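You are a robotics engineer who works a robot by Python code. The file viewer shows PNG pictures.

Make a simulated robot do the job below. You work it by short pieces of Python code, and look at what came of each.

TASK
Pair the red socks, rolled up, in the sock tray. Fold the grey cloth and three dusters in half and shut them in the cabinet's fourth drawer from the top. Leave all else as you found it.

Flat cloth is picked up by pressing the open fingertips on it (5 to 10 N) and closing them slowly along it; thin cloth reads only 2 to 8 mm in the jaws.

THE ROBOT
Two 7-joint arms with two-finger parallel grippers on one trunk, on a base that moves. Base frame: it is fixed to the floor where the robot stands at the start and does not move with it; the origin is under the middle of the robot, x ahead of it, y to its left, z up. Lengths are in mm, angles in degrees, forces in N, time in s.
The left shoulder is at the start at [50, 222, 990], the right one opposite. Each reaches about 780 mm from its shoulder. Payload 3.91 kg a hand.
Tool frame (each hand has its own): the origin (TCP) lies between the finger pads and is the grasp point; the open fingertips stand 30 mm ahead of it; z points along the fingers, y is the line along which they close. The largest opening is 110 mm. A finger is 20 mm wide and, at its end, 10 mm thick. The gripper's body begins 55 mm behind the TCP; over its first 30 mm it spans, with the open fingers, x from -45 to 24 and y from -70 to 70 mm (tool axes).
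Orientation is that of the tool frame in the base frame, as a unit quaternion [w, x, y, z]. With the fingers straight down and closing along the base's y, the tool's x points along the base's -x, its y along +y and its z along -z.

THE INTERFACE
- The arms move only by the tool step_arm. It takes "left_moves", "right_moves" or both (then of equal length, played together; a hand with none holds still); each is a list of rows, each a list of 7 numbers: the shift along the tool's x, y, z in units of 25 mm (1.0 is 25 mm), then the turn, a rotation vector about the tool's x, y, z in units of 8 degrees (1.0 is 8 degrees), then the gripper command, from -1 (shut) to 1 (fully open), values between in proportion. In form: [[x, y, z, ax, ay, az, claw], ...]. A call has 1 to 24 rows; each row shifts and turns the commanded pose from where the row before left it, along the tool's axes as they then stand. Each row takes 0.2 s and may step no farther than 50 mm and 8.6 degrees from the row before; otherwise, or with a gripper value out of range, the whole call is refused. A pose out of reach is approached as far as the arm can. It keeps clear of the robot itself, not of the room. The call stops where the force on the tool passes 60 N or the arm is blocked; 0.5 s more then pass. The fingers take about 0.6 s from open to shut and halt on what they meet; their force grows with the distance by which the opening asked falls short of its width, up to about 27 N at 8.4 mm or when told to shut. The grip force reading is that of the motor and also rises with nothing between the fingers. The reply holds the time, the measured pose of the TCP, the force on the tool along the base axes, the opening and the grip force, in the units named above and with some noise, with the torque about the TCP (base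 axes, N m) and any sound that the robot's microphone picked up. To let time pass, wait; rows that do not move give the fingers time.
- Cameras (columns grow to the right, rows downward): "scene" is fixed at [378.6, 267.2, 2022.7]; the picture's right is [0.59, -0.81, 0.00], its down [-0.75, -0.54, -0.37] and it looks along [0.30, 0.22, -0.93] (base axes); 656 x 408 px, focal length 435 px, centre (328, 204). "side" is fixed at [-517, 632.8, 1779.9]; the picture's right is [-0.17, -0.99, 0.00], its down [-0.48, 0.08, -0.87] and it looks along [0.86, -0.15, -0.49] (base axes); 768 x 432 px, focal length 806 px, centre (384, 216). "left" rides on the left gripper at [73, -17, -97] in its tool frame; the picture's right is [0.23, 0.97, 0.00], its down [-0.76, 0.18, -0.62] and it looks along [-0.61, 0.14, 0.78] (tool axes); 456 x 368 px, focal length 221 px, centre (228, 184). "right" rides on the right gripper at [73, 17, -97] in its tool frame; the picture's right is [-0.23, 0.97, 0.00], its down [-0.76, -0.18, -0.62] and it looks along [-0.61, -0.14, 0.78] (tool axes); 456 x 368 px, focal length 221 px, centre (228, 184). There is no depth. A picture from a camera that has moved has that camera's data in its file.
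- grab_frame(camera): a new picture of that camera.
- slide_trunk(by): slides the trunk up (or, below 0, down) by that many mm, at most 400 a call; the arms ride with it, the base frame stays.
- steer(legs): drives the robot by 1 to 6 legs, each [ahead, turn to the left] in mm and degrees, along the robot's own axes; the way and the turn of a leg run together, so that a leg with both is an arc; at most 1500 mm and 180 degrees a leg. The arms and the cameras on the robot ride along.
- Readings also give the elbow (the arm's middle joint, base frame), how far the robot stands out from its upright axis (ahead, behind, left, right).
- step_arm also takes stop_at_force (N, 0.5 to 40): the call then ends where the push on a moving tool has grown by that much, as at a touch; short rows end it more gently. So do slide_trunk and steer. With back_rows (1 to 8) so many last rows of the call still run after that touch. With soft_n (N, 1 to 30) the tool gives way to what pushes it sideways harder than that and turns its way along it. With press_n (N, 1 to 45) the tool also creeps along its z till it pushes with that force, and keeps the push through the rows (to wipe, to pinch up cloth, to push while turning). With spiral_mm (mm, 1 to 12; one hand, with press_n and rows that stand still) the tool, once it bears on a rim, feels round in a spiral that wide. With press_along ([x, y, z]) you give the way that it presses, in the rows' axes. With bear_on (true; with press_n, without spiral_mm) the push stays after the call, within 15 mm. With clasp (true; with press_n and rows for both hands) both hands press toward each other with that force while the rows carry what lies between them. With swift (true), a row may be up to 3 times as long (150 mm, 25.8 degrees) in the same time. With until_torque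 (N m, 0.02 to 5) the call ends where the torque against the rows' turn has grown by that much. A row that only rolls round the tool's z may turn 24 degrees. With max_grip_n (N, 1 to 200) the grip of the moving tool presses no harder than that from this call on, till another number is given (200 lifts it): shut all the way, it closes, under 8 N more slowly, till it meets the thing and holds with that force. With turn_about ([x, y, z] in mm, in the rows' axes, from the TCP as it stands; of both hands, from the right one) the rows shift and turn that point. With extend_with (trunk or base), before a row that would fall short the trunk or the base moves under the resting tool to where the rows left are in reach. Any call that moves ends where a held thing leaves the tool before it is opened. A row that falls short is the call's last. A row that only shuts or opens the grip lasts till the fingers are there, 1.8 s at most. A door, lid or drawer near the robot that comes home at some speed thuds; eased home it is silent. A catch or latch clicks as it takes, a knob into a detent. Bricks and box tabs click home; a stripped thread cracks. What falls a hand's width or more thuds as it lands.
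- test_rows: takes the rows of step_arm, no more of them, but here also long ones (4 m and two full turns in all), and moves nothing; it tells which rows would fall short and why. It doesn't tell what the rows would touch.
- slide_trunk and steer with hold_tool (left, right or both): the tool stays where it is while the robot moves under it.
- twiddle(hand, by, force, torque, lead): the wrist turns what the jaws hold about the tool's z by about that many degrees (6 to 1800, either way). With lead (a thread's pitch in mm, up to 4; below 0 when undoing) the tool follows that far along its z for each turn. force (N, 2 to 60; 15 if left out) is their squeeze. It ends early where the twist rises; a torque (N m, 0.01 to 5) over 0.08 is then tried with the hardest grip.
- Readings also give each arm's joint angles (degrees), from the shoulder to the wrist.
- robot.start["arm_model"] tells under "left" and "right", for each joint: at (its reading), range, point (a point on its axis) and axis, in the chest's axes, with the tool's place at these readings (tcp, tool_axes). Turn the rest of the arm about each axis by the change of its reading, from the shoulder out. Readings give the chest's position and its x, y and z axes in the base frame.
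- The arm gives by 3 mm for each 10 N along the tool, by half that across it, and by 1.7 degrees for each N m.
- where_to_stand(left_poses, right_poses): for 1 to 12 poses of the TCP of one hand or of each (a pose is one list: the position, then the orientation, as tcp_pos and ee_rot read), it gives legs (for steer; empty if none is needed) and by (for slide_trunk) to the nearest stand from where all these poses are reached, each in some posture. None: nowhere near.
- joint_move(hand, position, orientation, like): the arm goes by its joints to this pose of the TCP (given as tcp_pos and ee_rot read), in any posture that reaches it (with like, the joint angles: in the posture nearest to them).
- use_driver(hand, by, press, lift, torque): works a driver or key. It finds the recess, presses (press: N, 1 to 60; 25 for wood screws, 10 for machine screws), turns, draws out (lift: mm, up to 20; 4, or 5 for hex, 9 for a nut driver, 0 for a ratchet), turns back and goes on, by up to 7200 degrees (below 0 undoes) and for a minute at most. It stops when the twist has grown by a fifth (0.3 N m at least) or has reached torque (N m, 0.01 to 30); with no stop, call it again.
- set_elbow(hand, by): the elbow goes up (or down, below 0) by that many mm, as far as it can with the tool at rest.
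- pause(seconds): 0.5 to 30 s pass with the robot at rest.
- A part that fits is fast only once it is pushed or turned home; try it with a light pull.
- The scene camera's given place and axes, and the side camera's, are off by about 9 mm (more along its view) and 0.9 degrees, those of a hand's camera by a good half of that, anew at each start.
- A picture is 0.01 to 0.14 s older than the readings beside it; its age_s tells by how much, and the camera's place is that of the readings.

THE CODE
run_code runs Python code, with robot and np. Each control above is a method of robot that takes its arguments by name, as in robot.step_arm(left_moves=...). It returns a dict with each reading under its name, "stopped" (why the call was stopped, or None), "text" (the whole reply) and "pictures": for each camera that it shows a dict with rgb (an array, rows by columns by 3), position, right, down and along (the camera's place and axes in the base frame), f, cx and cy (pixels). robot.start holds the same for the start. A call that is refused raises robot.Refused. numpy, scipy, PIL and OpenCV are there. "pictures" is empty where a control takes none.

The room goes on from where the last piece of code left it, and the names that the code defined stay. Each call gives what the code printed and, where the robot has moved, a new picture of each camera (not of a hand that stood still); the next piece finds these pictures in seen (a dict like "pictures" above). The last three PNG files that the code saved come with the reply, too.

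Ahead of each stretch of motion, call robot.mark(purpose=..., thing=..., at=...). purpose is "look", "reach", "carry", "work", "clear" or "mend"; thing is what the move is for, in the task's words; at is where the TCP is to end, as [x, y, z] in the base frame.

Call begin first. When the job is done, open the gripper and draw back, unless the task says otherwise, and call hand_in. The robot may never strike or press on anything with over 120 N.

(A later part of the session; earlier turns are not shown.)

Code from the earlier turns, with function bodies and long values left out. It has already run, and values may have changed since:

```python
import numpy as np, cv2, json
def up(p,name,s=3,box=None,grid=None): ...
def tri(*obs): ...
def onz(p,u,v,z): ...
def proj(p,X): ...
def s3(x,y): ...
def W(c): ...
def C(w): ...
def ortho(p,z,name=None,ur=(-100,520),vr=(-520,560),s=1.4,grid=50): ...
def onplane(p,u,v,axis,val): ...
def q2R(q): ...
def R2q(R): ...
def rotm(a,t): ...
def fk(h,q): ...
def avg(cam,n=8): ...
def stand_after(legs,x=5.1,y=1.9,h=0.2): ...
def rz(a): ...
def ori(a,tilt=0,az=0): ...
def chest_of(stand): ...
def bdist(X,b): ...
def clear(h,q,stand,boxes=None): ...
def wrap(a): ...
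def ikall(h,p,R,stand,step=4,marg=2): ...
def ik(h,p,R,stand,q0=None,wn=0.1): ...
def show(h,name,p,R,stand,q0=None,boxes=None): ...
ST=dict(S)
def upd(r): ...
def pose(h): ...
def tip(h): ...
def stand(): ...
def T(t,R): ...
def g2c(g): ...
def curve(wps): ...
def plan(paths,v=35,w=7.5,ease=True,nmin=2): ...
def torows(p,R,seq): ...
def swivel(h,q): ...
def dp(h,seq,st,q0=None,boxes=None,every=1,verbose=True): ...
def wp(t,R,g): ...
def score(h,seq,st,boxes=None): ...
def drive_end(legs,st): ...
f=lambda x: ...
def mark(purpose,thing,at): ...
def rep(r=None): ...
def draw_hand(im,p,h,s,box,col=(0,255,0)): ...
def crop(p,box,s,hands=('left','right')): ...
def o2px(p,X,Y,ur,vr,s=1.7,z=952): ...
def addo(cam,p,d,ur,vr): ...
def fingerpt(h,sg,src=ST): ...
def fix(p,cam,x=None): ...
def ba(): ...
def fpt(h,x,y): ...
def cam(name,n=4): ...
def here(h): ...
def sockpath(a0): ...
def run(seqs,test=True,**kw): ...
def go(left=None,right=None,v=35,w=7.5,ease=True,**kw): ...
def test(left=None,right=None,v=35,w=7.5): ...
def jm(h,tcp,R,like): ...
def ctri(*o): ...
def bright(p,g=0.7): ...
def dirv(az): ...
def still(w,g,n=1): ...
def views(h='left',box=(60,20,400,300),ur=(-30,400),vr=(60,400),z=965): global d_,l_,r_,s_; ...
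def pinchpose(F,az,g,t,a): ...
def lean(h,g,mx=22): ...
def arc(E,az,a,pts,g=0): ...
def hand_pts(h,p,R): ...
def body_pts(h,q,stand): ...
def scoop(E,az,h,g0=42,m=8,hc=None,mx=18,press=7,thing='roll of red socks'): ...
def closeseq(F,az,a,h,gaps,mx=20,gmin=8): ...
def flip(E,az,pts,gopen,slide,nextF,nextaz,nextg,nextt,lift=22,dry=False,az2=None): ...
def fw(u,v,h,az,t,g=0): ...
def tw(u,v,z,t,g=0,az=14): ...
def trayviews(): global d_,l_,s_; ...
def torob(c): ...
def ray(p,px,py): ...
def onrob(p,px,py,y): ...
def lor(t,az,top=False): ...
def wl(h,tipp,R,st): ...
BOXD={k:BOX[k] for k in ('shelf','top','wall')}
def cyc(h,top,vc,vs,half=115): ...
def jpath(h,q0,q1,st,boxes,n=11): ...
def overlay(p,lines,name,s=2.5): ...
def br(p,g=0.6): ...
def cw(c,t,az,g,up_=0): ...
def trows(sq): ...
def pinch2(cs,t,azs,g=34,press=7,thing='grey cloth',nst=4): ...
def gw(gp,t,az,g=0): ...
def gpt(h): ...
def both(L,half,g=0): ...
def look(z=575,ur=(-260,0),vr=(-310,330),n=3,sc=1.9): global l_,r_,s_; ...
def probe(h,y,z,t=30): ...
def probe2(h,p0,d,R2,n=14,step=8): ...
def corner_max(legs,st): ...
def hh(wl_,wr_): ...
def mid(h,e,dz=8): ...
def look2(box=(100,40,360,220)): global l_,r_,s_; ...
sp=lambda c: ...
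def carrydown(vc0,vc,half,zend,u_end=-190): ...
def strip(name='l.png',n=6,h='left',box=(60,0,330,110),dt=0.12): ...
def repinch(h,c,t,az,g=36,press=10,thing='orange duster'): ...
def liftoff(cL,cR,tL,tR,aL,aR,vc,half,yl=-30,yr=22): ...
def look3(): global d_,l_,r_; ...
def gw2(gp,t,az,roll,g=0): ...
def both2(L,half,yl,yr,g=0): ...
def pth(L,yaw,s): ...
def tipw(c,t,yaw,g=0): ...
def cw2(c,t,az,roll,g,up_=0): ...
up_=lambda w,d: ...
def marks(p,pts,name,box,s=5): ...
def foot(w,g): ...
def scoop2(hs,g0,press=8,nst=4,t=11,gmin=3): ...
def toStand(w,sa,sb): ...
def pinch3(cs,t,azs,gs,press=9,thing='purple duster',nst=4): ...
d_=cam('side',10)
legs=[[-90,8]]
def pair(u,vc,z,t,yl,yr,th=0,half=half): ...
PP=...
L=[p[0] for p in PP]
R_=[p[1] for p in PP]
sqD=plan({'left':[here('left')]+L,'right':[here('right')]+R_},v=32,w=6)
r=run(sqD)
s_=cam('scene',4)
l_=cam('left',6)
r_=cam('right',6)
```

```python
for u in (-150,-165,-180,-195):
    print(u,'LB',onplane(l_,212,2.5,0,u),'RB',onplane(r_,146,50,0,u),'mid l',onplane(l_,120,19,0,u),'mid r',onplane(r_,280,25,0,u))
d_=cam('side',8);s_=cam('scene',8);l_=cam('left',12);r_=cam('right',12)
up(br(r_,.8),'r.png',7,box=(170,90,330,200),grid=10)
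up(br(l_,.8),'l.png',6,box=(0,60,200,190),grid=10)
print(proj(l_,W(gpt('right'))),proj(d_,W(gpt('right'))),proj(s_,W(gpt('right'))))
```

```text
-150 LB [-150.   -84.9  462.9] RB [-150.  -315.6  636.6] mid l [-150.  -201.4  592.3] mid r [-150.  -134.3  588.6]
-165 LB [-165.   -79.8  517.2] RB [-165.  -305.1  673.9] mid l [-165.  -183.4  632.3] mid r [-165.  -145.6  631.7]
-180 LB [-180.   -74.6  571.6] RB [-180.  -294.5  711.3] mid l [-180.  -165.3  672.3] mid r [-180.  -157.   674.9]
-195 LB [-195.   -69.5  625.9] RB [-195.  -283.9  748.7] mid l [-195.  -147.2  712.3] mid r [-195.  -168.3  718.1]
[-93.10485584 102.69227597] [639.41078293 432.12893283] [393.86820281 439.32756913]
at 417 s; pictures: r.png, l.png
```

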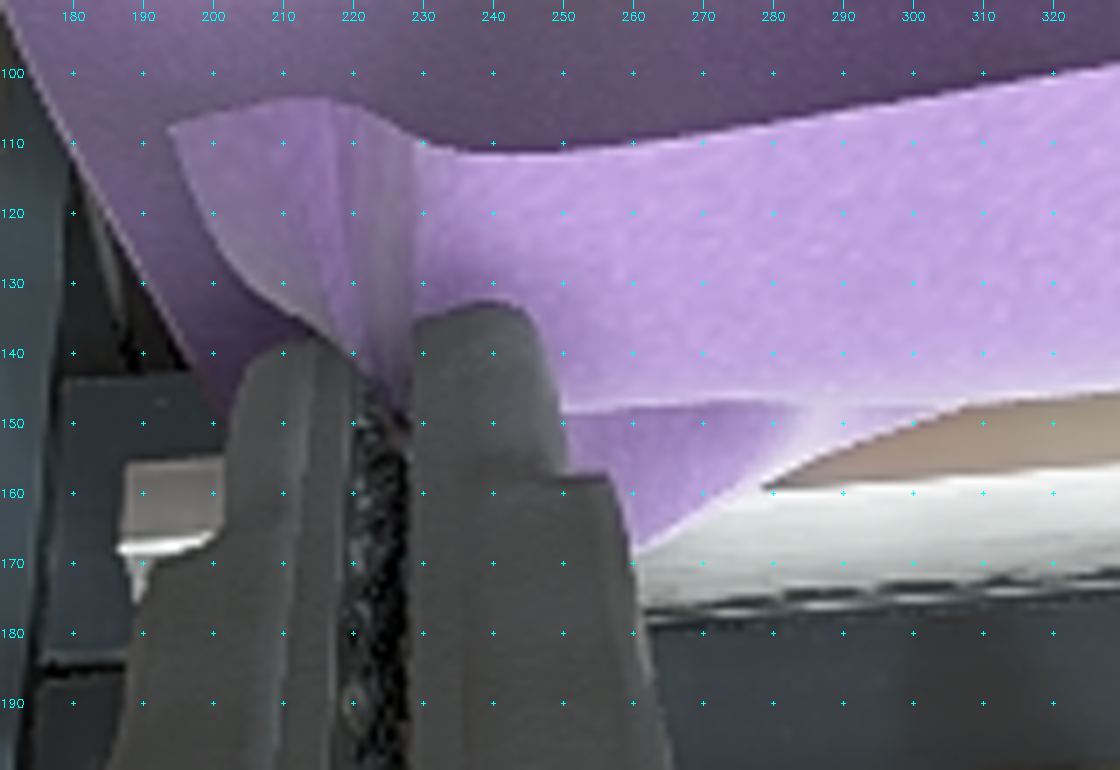

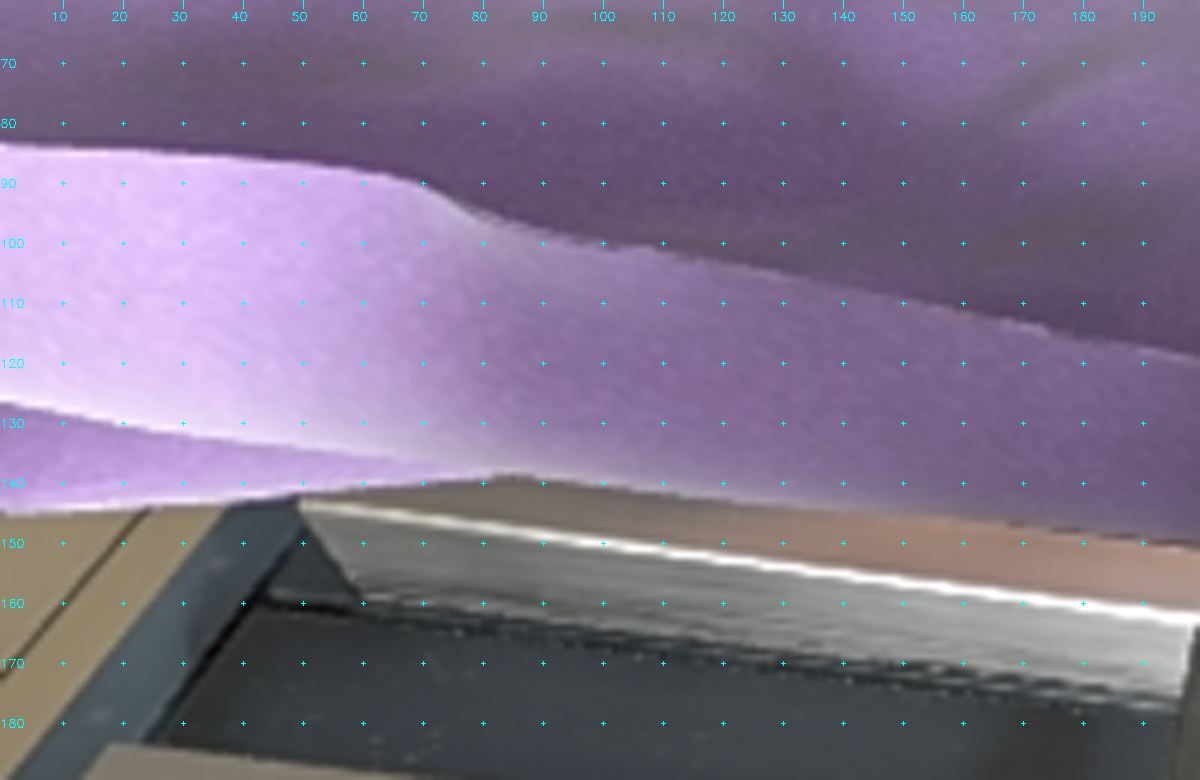

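```python
vc=-128
def prL(u,z,t,dv=91): return gw((u,vc+dv,z),t,-6)
def prR(u,z,t,dv=91): return gw((u,vc-dv,z),t,10)
L=[prL(-168,1000,21,93),prL(-120,1160,28,92),prL(-45,1222,34),prL(22,1196,36),prL(48,1160,37),prL(125,1080,42),prL(198,1006,47,92)]
R_=[prR(-168,985,21,93),prR(-120,1125,28,91),prR(-45,1176,34),prR(22,1149,36),prR(48,1113,37),prR(120,1038,42),prR(176,984,45,92)]
sqE=plan({'left':[here('left')]+L,'right':[here('right')]+R_},v=28,w=6)
trows(sqE)
BT=dict(BOXD)
for h in sqE: dp(h,sqE[h],stand(),np.array(ST[h+'_joint angles']),BT,every=4)
print([hh(a,b) for a,b in zip(sqE['left'],sqE['right'])])
g=lambda w:w[0]+30*w[1][:,2]+8*w[1][:,0]
print([round(np.linalg.norm(g(a)-g(b))) for a,b in zip(sqE['left'],sqE['right'])])
```

```text
28 rows: every row is in reach
0 [-186, -33, 897] [76, 50, -109, 123, 49, -65, 71] sw 97 {}
4 [-175, -34, 1007] [95, 53, -108, 132, 64, -70, 71] sw 99 {}
8 [-155, -35, 1115] [114, 53, -104, 130, 82, -74, 65] sw 101 {}
12 [-110, -35, 1215] [125, 48, -101, 117, 93, -76, 56] sw 101 {}
16 [-15, -36, 1240] [119, 39, -99, 97, 88, -72, 47] sw 100 {}
20 [60, -36, 1162] [105, 33, -99, 85, 77, -61, 44] sw 99 {}
24 [135, -35, 1081] [92, 23, -98, 65, 69, -47, 39] sw 97 {}
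27 [182, -34, 1032] [85, 13, -97, 44, 72, -37, 28] sw 96 {}
max joint step 9.0 min clear {'shelf': (142, 23), 'top': (57, 27), 'wall': (290, 27), 'handles': (109, 27), 'blue': (459, 0), 'dfront': (289, 0), 'dL': (404, 0), 'dR': (357, 0), 'dfloor': (370, 0)}
0 [-186, -226, 896] [83, 17, -116, 116, 53, -73, 108] sw 100 {}
4 [-175, -222, 995] [87, 21, -101, 123, 61, -86, 103] sw 94 {}
8 [-155, -221, 1090] [101, 22, -94, 123, 75, -88, 100] sw 99 {}
12 [-110, -220, 1176] [112, 24, -91, 116, 82, -88, 90] sw 103 {}
16 [-14, -221, 1194] [111, 24, -94, 100, 76, -82, 75] sw 102 {}
20 [59, -221, 1115] [100, 22, -98, 88, 63, -70, 71] sw 99 {}
24 [126, -222, 1045] [90, 17, -100, 72, 53, -58, 68] sw 98 {}
27 [161, -223, 1011] [85, 13, -100, 59, 51, -50, 63] sw 98 {'top': 40}
max joint step 6.0 min clear {'shelf': (170, 21), 'top': (40, 27), 'wall': (304, 27), 'handles': (86, 27), 'blue': (269, 0), 'dfront': (288, 0), 'dL': (562, 0), 'dR': (301, 0), 'dfloor': (369, 0)}
[48, 47, 45, 45, 45, 45, 46, 47, 47, 48, 48, 50, 50, 50, 51, 51, 51, 52, 52, 52, 53, 53, 54, 55, 55, 54, 54, 55]
[193, 191, 189, 188, 187, 187, 186, 186, 186, 186, 186, 186, 187, 187, 188, 188, 188, 188, 188, 188, 188, 188, 187, 187, 186, 186, 186, 187]
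at 417 s; pictures: scene, side
```

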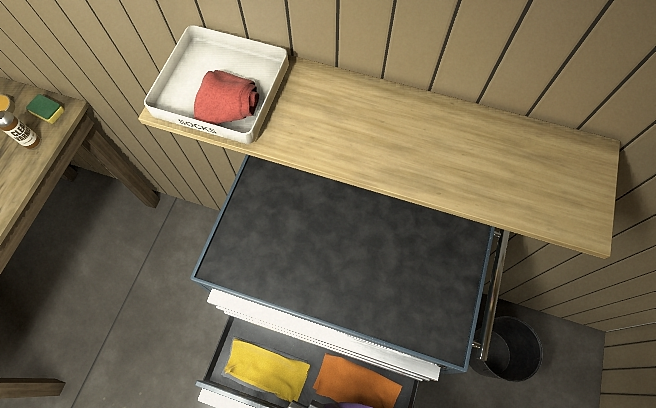

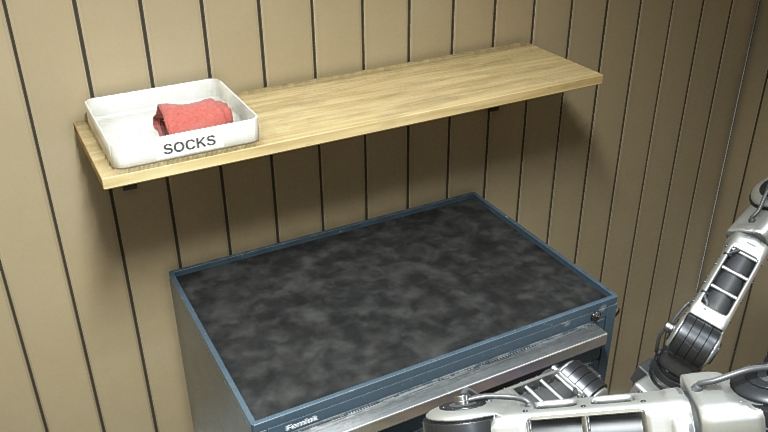

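```python
mark('mend','purple duster',L[3][0])
r=go(L[:4],R_[:4],v=30,w=6)
d_=cam('side',5);s_=cam('scene',4);l_=cam('left',3);r_=cam('right',3)
up(br(d_,.7),'d.png',4,box=(400,100,720,340),grid=20);print(gpt('left'),gpt('right'))
up(br(s_,.7),'s.png',4,box=(320,220,600,408),grid=20)
```

```text
stopped: None | t 421.9 | sound None
["left joints allow a turn about the tool's z of: [210.0, -130.0]", "right joints allow a turn about the tool's z of: [130.0, -240.0]"]
l tip [29.8, -39.5, 1201.6] z [0.59, -0.05, -0.81] y [0.1, 0.99, 0.01] F [0.1, -0.8, 2.4] gap 2.7 5.1 q [106, 36, -86, 92, 79, -77, 44] el [-294, 174, 1308]
r tip [29.9, -218.5, 1153.4] z [0.58, 0.1, -0.81] y [-0.17, 0.99, -0.0] F [1.6, 0.7, 0.3] gap 2.7 9.2 q [108, 23, -95, 95, 73, -79, 72] el [-170, -519, 1321]
stand [-529.1, -244.6, 8.0, 1235.0]
[  23.41396193  -38.83330946 1196.86060624] [  23.53940268 -219.67579272 1148.69671059]
at 423 s; pictures: scene, right, left, side, d.png, s.png
```

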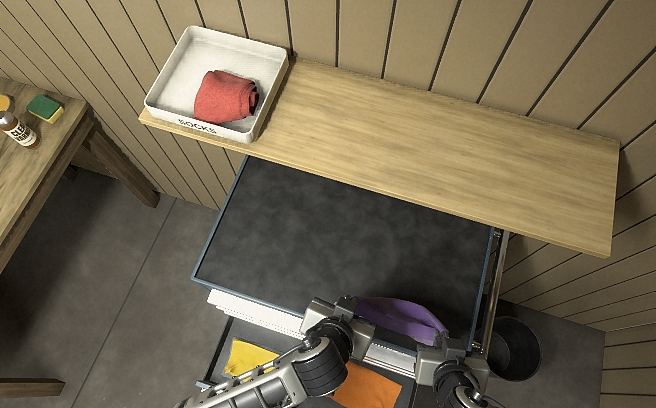

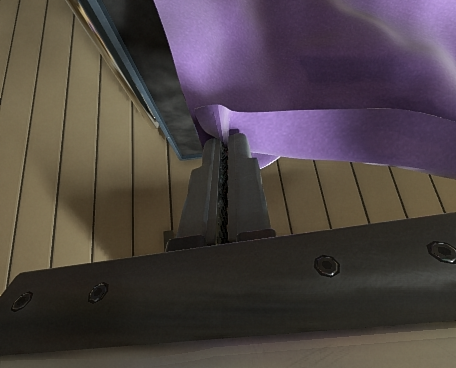

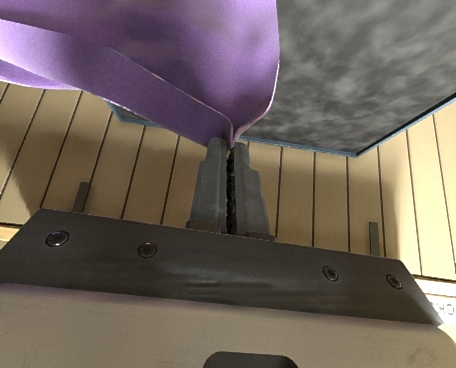

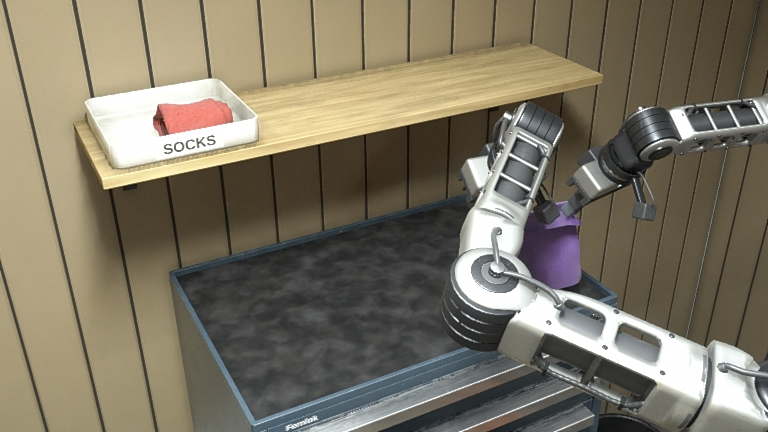

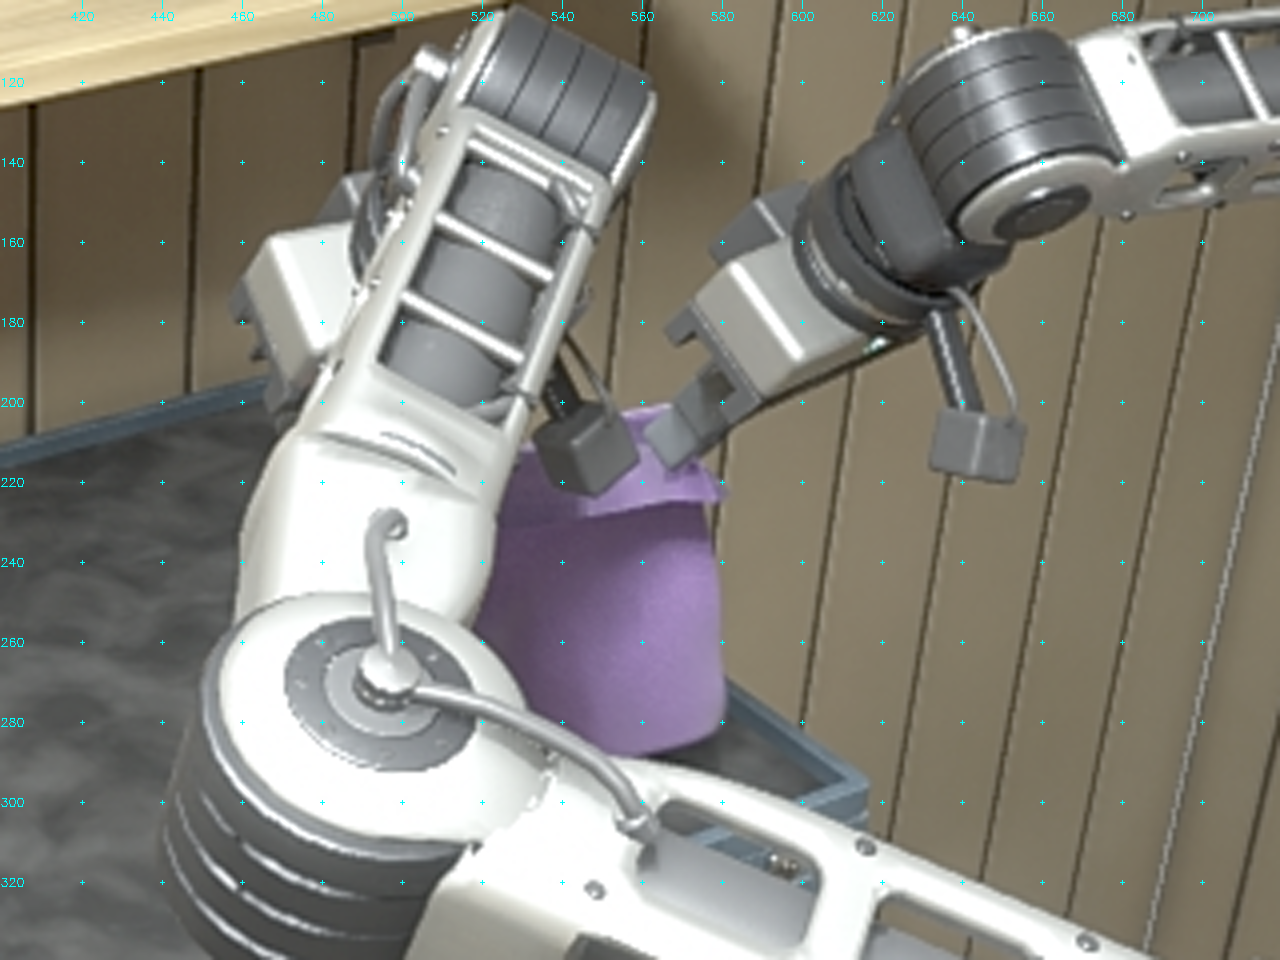

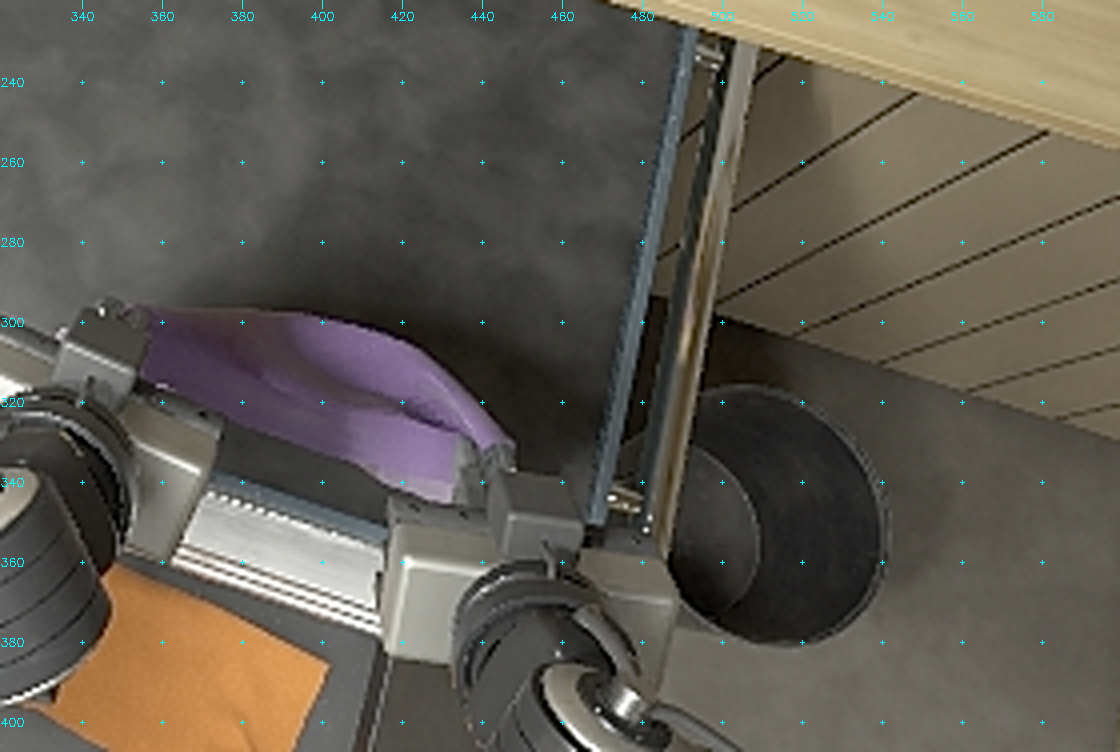

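```python
for u in (20,40,60): print(onplane(d_,580,279,0,u),onplane(d_,560,288,0,u))
L=[prL(58,1164,38),prL(134,1086,43),prL(204,1010,48,92)]
R_=[prR(58,1116,38),prR(130,1042,42),prR(184,986,46,92)]
mark('mend','purple duster',L[-1][0])
r=go(L,R_,v=20,w=6)
d_=cam('side',5);s_=cam('scene',4);l_=cam('left',3);r_=cam('right',3)
up(br(d_,.7),'d.png',4,box=(400,130,720,370),grid=20);print(gpt('left'),gpt('right'))
ortho(br(s_,.7),962,'o.png',(-10,260),(-340,60),2.6,grid=20)
```

```text
[  20.  -253.7 1015.6] [  20.  -211.1 1010.8]
[  40.  -272.9  997.9] [  40.  -229.4  993. ]
[  60.  -292.1  980.2] [  60.  -247.6  975.2]
stopped: None | t 426.2 | sound None
["left joints allow a turn about the tool's z of: [200.0, -160.0]", "right joints allow a turn about the tool's z of: [160.0, -250.0]"]
l tip [209.0, -36.1, 1015.3] z [0.74, -0.08, -0.67] y [0.11, 0.99, 0.0] F [-1.6, -0.2, 4.0] gap 2.7 5.1 q [83, 12, -91, 41, 68, -38, 25] el [-227, 67, 1198]
r tip [189.2, -219.4, 992.7] z [0.71, 0.12, -0.69] y [-0.17, 0.98, -0.0] F [1.9, 1.6, 1.2] gap 2.7 8.8 q [86, 12, -103, 57, 53, -48, 64] el [-151, -459, 1211]
stand [-529.1, -244.6, 8.0, 1235.2]
[ 203.61894508  -35.51281914 1009.33104241] [ 183.78254637 -220.36839046  986.94112416]
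at 426 s; pictures: scene, right, left, side, d.png, o.png
```

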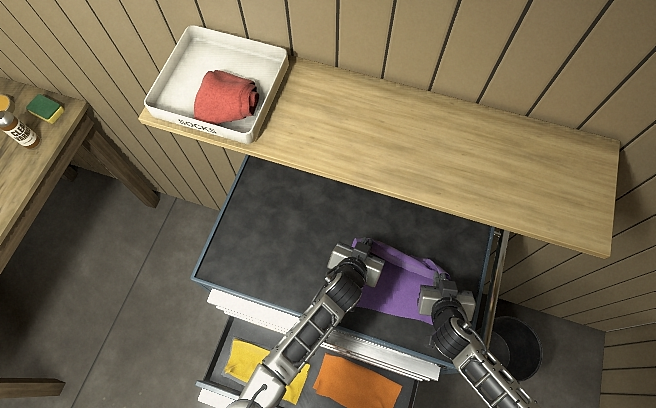

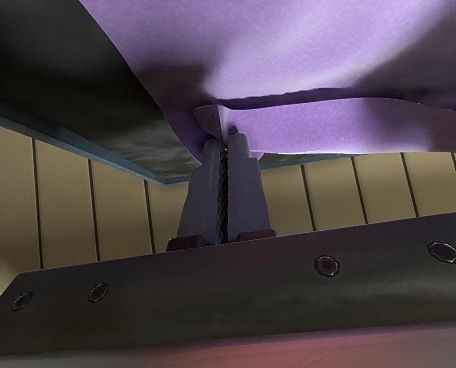

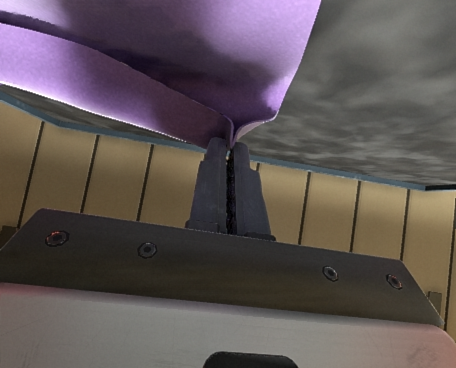

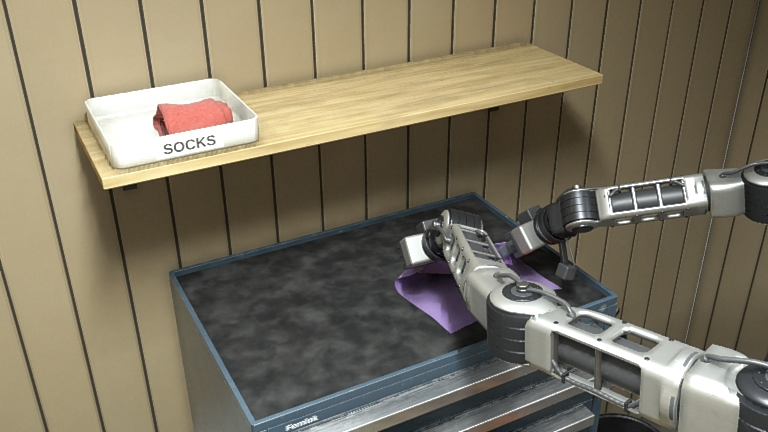

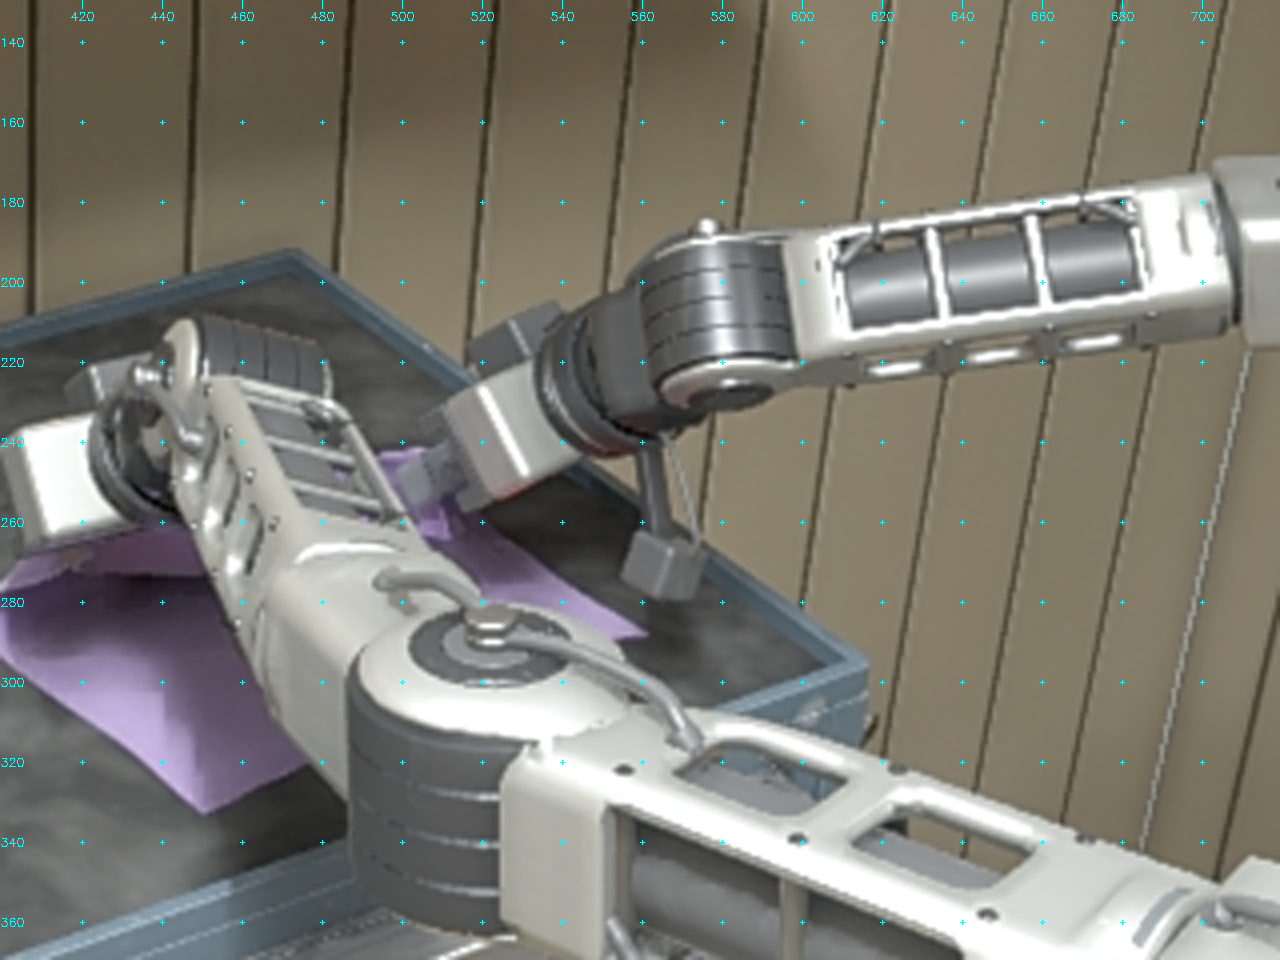

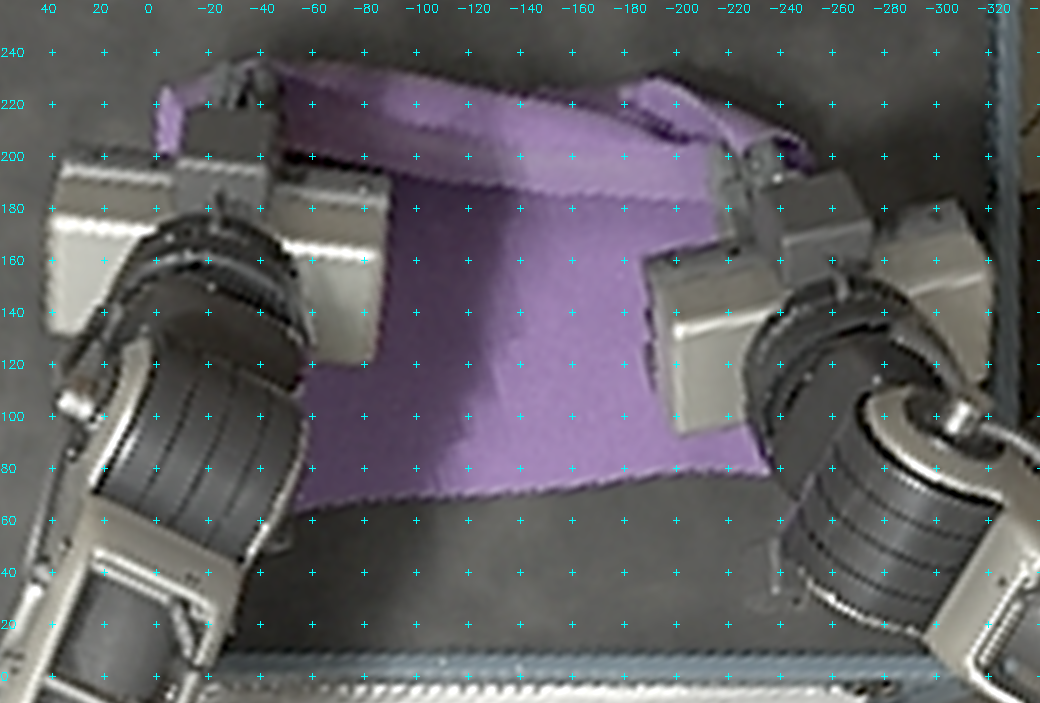

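```python
NL=C(onz(d_,451,333,961));NR=C(onz(d_,561.5,288,961));print(NL.round(),NR.round())
print([C(onz(d_,*p,961)).round().tolist() for p in [(425,310),(475,321),(540,277),(555,289)]])
wl_=here('left');wr_=here('right')
L=[gw((200,-35,1016),44,-7,31),gw((150,-30,1050),32,-16,31)]
R_=[gw((184,-220,994),41,11,31),gw((150,-226,1046),30,18,31)]
s2=plan({'left':[(wl_[0],wl_[1],31)]+L,'right':[(wr_[0],wr_[1],31)]+R_},v=18,w=5)
sq={'left':still(wl_,31,2)+s2['left'],'right':still(wr_,31,2)+s2['right']}
mark('clear','purple duster',L[-1][0])
r=run(sq)
d_=cam('side',5);s_=cam('scene',4);l_=cam('left',3);r_=cam('right',3)
up(br(d_,.7),'d.png',4,box=(380,150,700,370),grid=20);print(gpt('left'),gpt('right'))
ortho(br(s_,.7),962,'o.png',(-10,280),(-340,60),2.6,grid=20)
```

```text
[ 57. -19. 961.] [  75. -265.  961.]
[[134.0, -14.0, 961.0], [66.0, -72.0, 961.0], [122.0, -253.0, 961.0], [78.0, -252.0, 961.0]]
stopped: None | t 429.3 | sound None
["left joints allow a turn about the tool's z of: [170.0, -160.0]", "right joints allow a turn about the tool's z of: [140.0, -200.0]"]
l tip [156.6, -31.3, 1055.3] z [0.51, -0.14, -0.85] y [0.27, 0.96, -0.0] F [0.5, -0.1, 1.9] gap 30.6 0.1 q [89, 16, -85, 46, 83, -61, 6] el [-231, 87, 1230]
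r tip [157.7, -224.0, 1049.0] z [0.48, 0.15, -0.87] y [-0.31, 0.95, -0.0] F [2.1, 1.7, 0.7] gap 30.6 0.0 q [94, 12, -96, 54, 79, -62, 36] el [-151, -462, 1251]
stand [-529.1, -244.6, 8.0, 1234.9]
[ 150.08363686  -29.41555658 1051.02687112] [ 151.06187765 -226.12380536 1045.01771838]
at 429 s; pictures: scene, right, left, side, d.png, o.png
```

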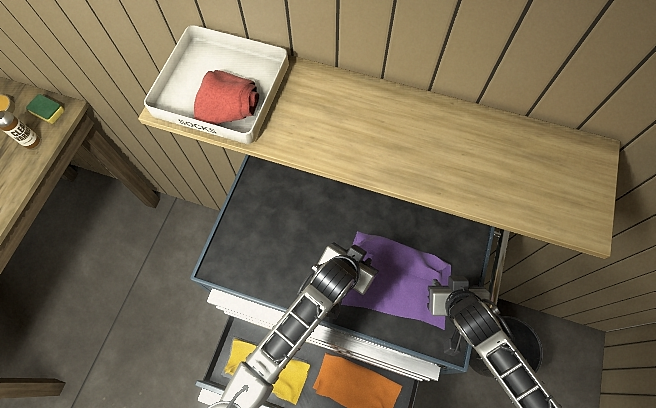

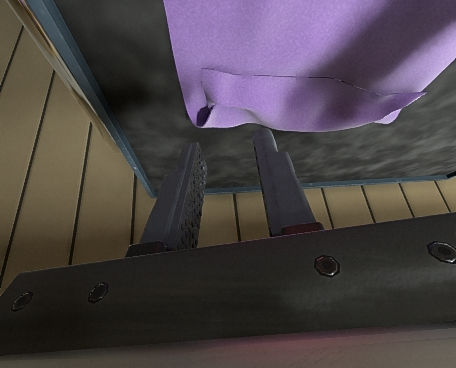

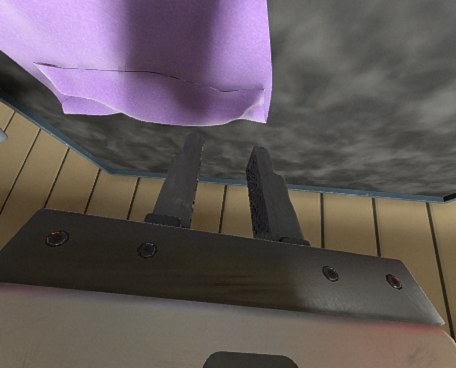

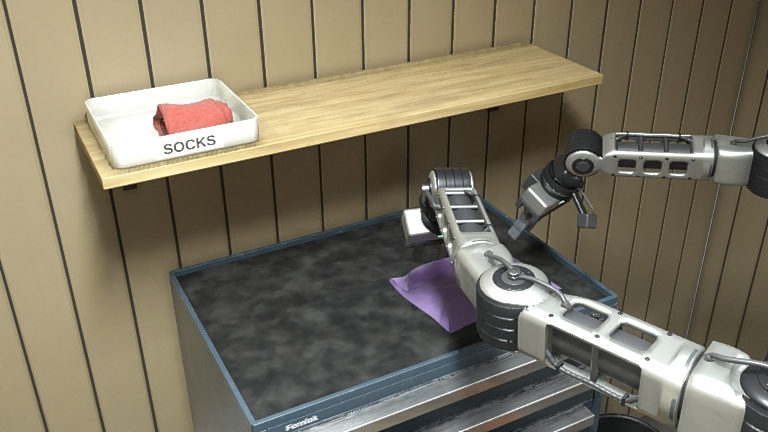

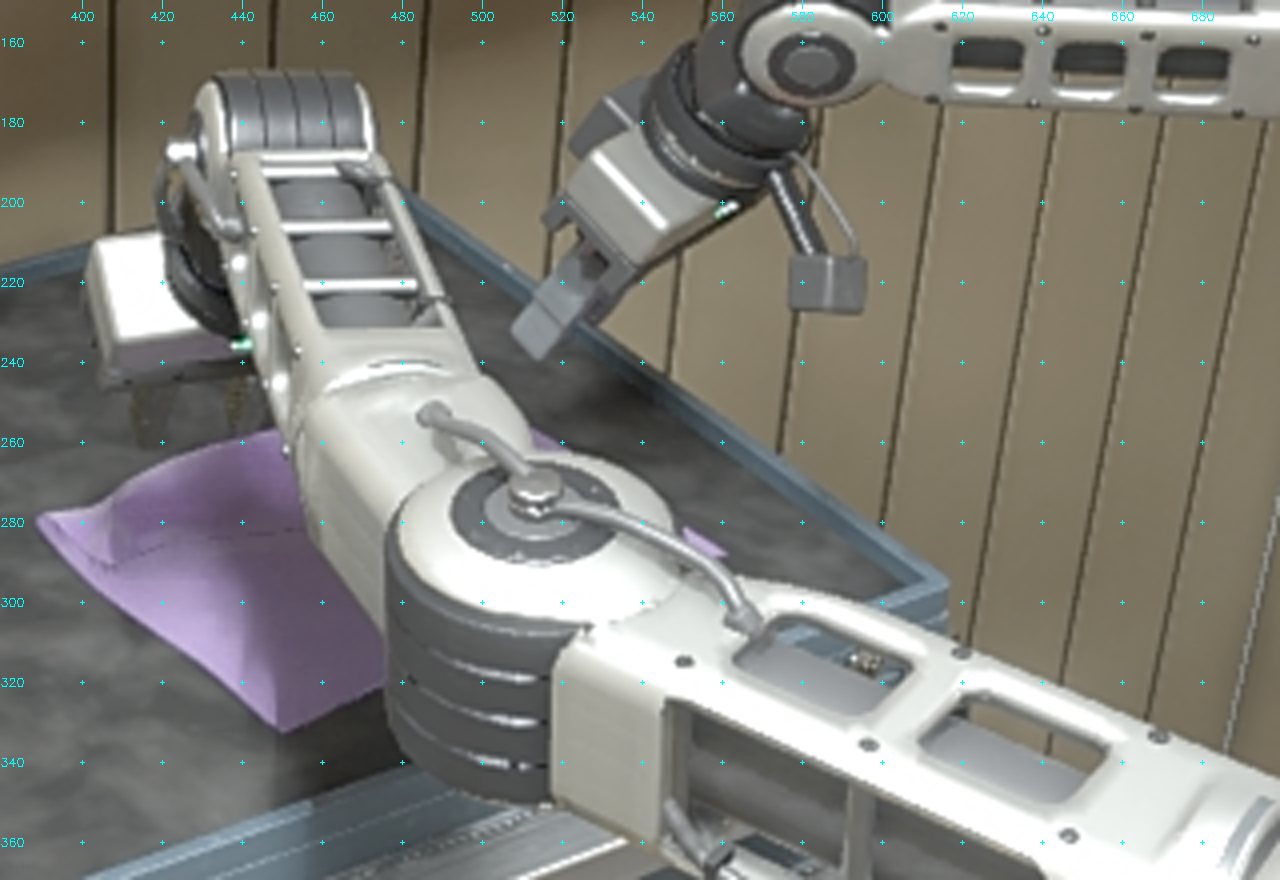

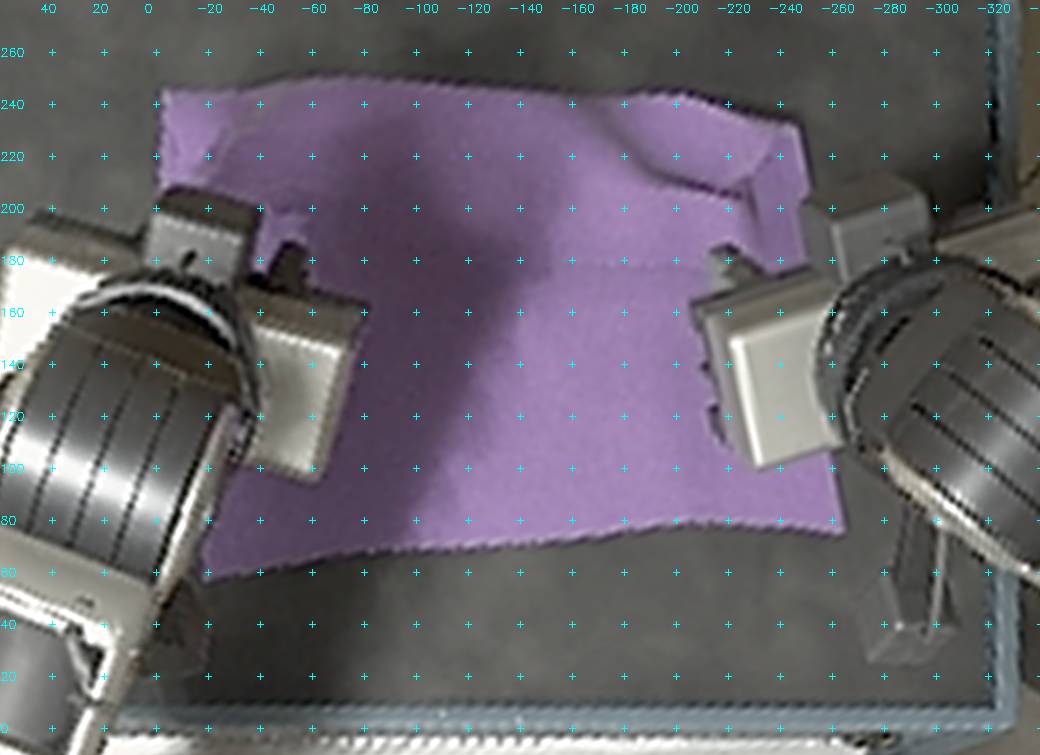

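```python
cL=np.array([79,-37,961.0]);cR=np.array([94,-242,961.0]);tP=20;azL=-34;azR=42
hovL=cw(cL+[0,0,16],tP,azL,31);hovR=cw(cR+[0,0,16],tP,azR,31)
sq=plan({'left':[here('left'),mid('left',hovL,10),hovL],'right':[here('right'),mid('right',hovR,10),hovR]},v=24,w=6)
for h in sq: dp(h,sq[h],stand(),np.array(ST[h+'_joint angles']),BOXD,every=9)
print([hh(a,b) for a,b in zip(sq['left'],sq['right'])])
mark('mend','purple duster',hovL[0])
r=run(sq)
l_=cam('left',4);r_=cam('right',4)
marks(l_,foot(cw(cL,tP,azL,31),31)+[NL],'l.png',(110,40,350,200),4)
marks(r_,foot(cw(cR,tP,azR,31),31)+[NR],'r.png',(110,40,350,200),4)
```

```text
0 [140, -27, 1080] [89, 16, -86, 44, 85, -62, 2] sw 86 {}
7 [78, -37, 1009] [83, 21, -86, 56, 87, -68, -8] sw 86 {}
max joint step 9.0 min clear {'shelf': (105, 2), 'top': (83, 7), 'wall': (292, 2), 'handles': (126, 7), 'blue': (581, 7), 'dfront': (448, 7), 'dL': (497, 7), 'dR': (464, 7), 'dfloor': (480, 7)}
0 [142, -229, 1075] [92, 13, -94, 53, 79, -64, 30] sw 94 {}
7 [93, -243, 1009] [88, 19, -96, 61, 89, -63, 9] sw 95 {}
max joint step 8.0 min clear {'shelf': (101, 2), 'top': (82, 7), 'wall': (281, 3), 'handles': (126, 7), 'blue': (355, 7), 'dfront': (458, 7), 'dL': (654, 7), 'dR': (415, 7), 'dfloor': (480, 7)}
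[62, 61, 62, 63, 65, 66, 67, 67]
stopped: None | t 431.5 | sound None
["left joints allow a turn about the tool's z of: [160.0, -180.0]", "right joints allow a turn about the tool's z of: [160.0, -180.0]"]
l tip [86.2, -42.8, 980.4] z [0.29, -0.19, -0.94] y [0.56, 0.83, -0.0] F [0.4, -1.7, 2.1] gap 30.6 0.1 q [83, 21, -86, 56, 87, -67, -8] el [-243, 111, 1203]
r tip [100.4, -235.6, 980.6] z [0.25, 0.23, -0.94] y [-0.67, 0.74, -0.0] F [1.7, 1.0, 0.4] gap 30.6 0.1 q [86, 19, -93, 61, 85, -65, 9] el [-153, -494, 1214]
stand [-529.1, -244.6, 8.0, 1235.9]
at 432 s; pictures: scene, right, left, side, l.png, r.png
```

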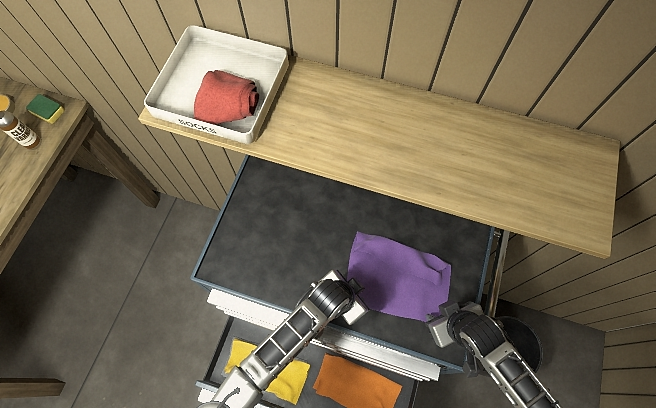

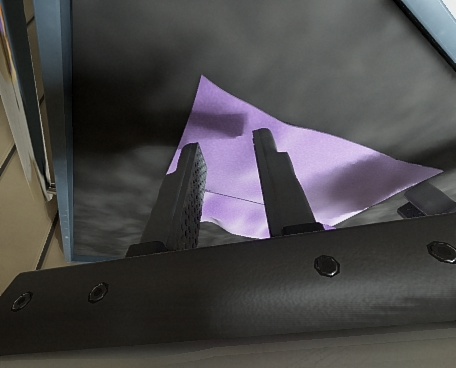

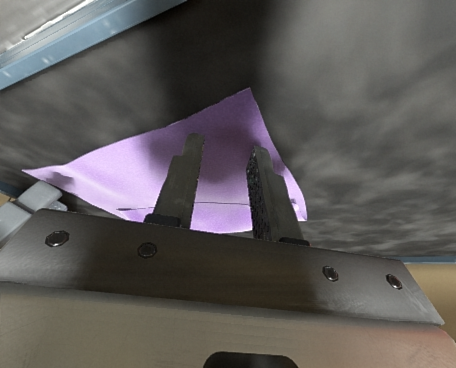

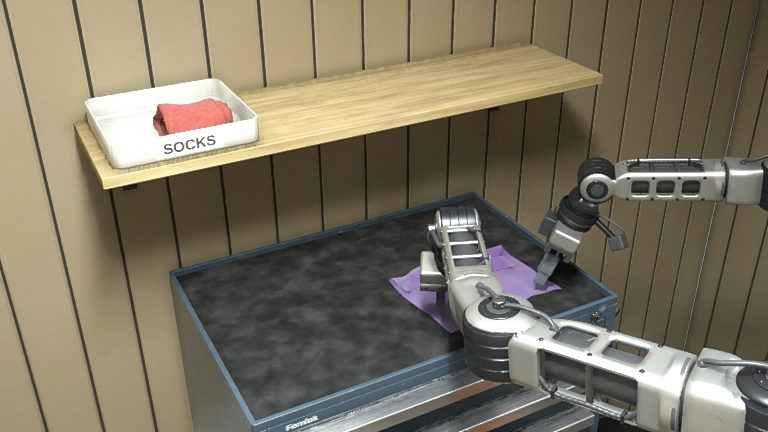

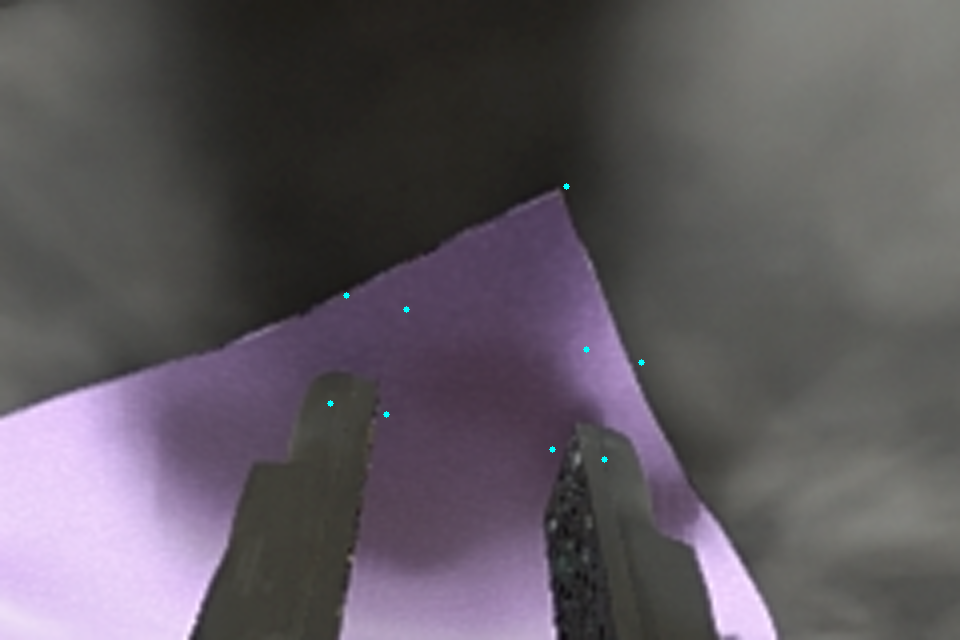

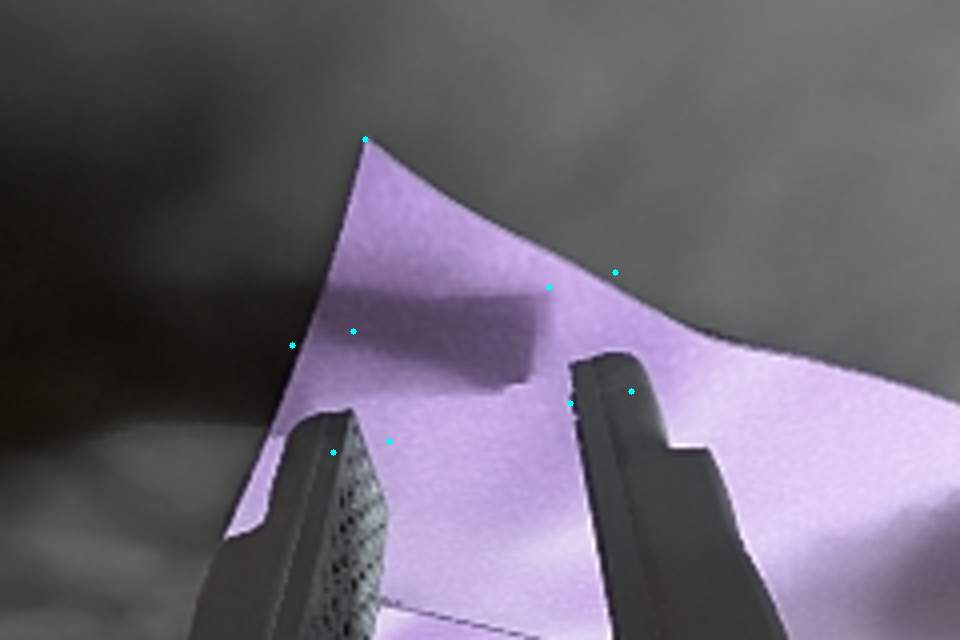

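```python
cL=np.array([80,-38.3,961.0]);cR=np.array([95.3,-240.7,961.0])
r=pinch2({'left':cL,'right':cR},tP,{'left':azL,'right':azR},31,9.5,'purple duster',4)
l_=cam('left',4);r_=cam('right',4)
up(br(l_,.8),'l.png',4,box=(110,40,350,200));up(br(r_,.8),'r.png',4,box=(110,40,350,200))
```

```text
stopped: None | t 432.6 | sound None
["left joints allow a turn about the tool's z of: [160.0, -180.0]", "right joints allow a turn about the tool's z of: [160.0, -180.0]"]
l tip [88.1, -42.9, 965.3] z [0.28, -0.19, -0.94] y [0.56, 0.83, -0.0] F [-0.4, -1.5, 2.9] gap 30.6 0.0 q [82, 20, -86, 53, 87, -66, -10] el [-241, 103, 1196]
r tip [102.5, -234.3, 966.2] z [0.25, 0.23, -0.94] y [-0.67, 0.74, -0.0] F [0.3, -0.2, 0.3] gap 30.6 0.2 q [85, 18, -94, 59, 86, -63, 9] el [-153, -490, 1210]
stand [-529.2, -244.7, 8.0, 1236.5]
stopped: None | t 435.1 | sound None
["left joints allow a turn about the tool's z of: [160.0, -180.0]", "right joints allow a turn about the tool's z of: [160.0, -180.0]"]
l tip [88.0, -45.7, 965.0] z [0.29, -0.2, -0.94] y [0.56, 0.83, -0.0] F [-1.1, -2.2, 10.5] gap 0.0 21.2 q [81, 20, -86, 53, 86, -66, -10] el [-241, 103, 1194]
r tip [102.2, -232.2, 965.1] z [0.26, 0.24, -0.94] y [-0.67, 0.74, 0.0] F [0.9, 1.7, 8.7] gap 2.0 27.1 q [85, 18, -94, 59, 86, -62, 8] el [-153, -488, 1208]
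stand [-530.8, -244.9, 8.0, 1236.5]
at 435 s; pictures: scene, right, left, side, l.png, r.png
```

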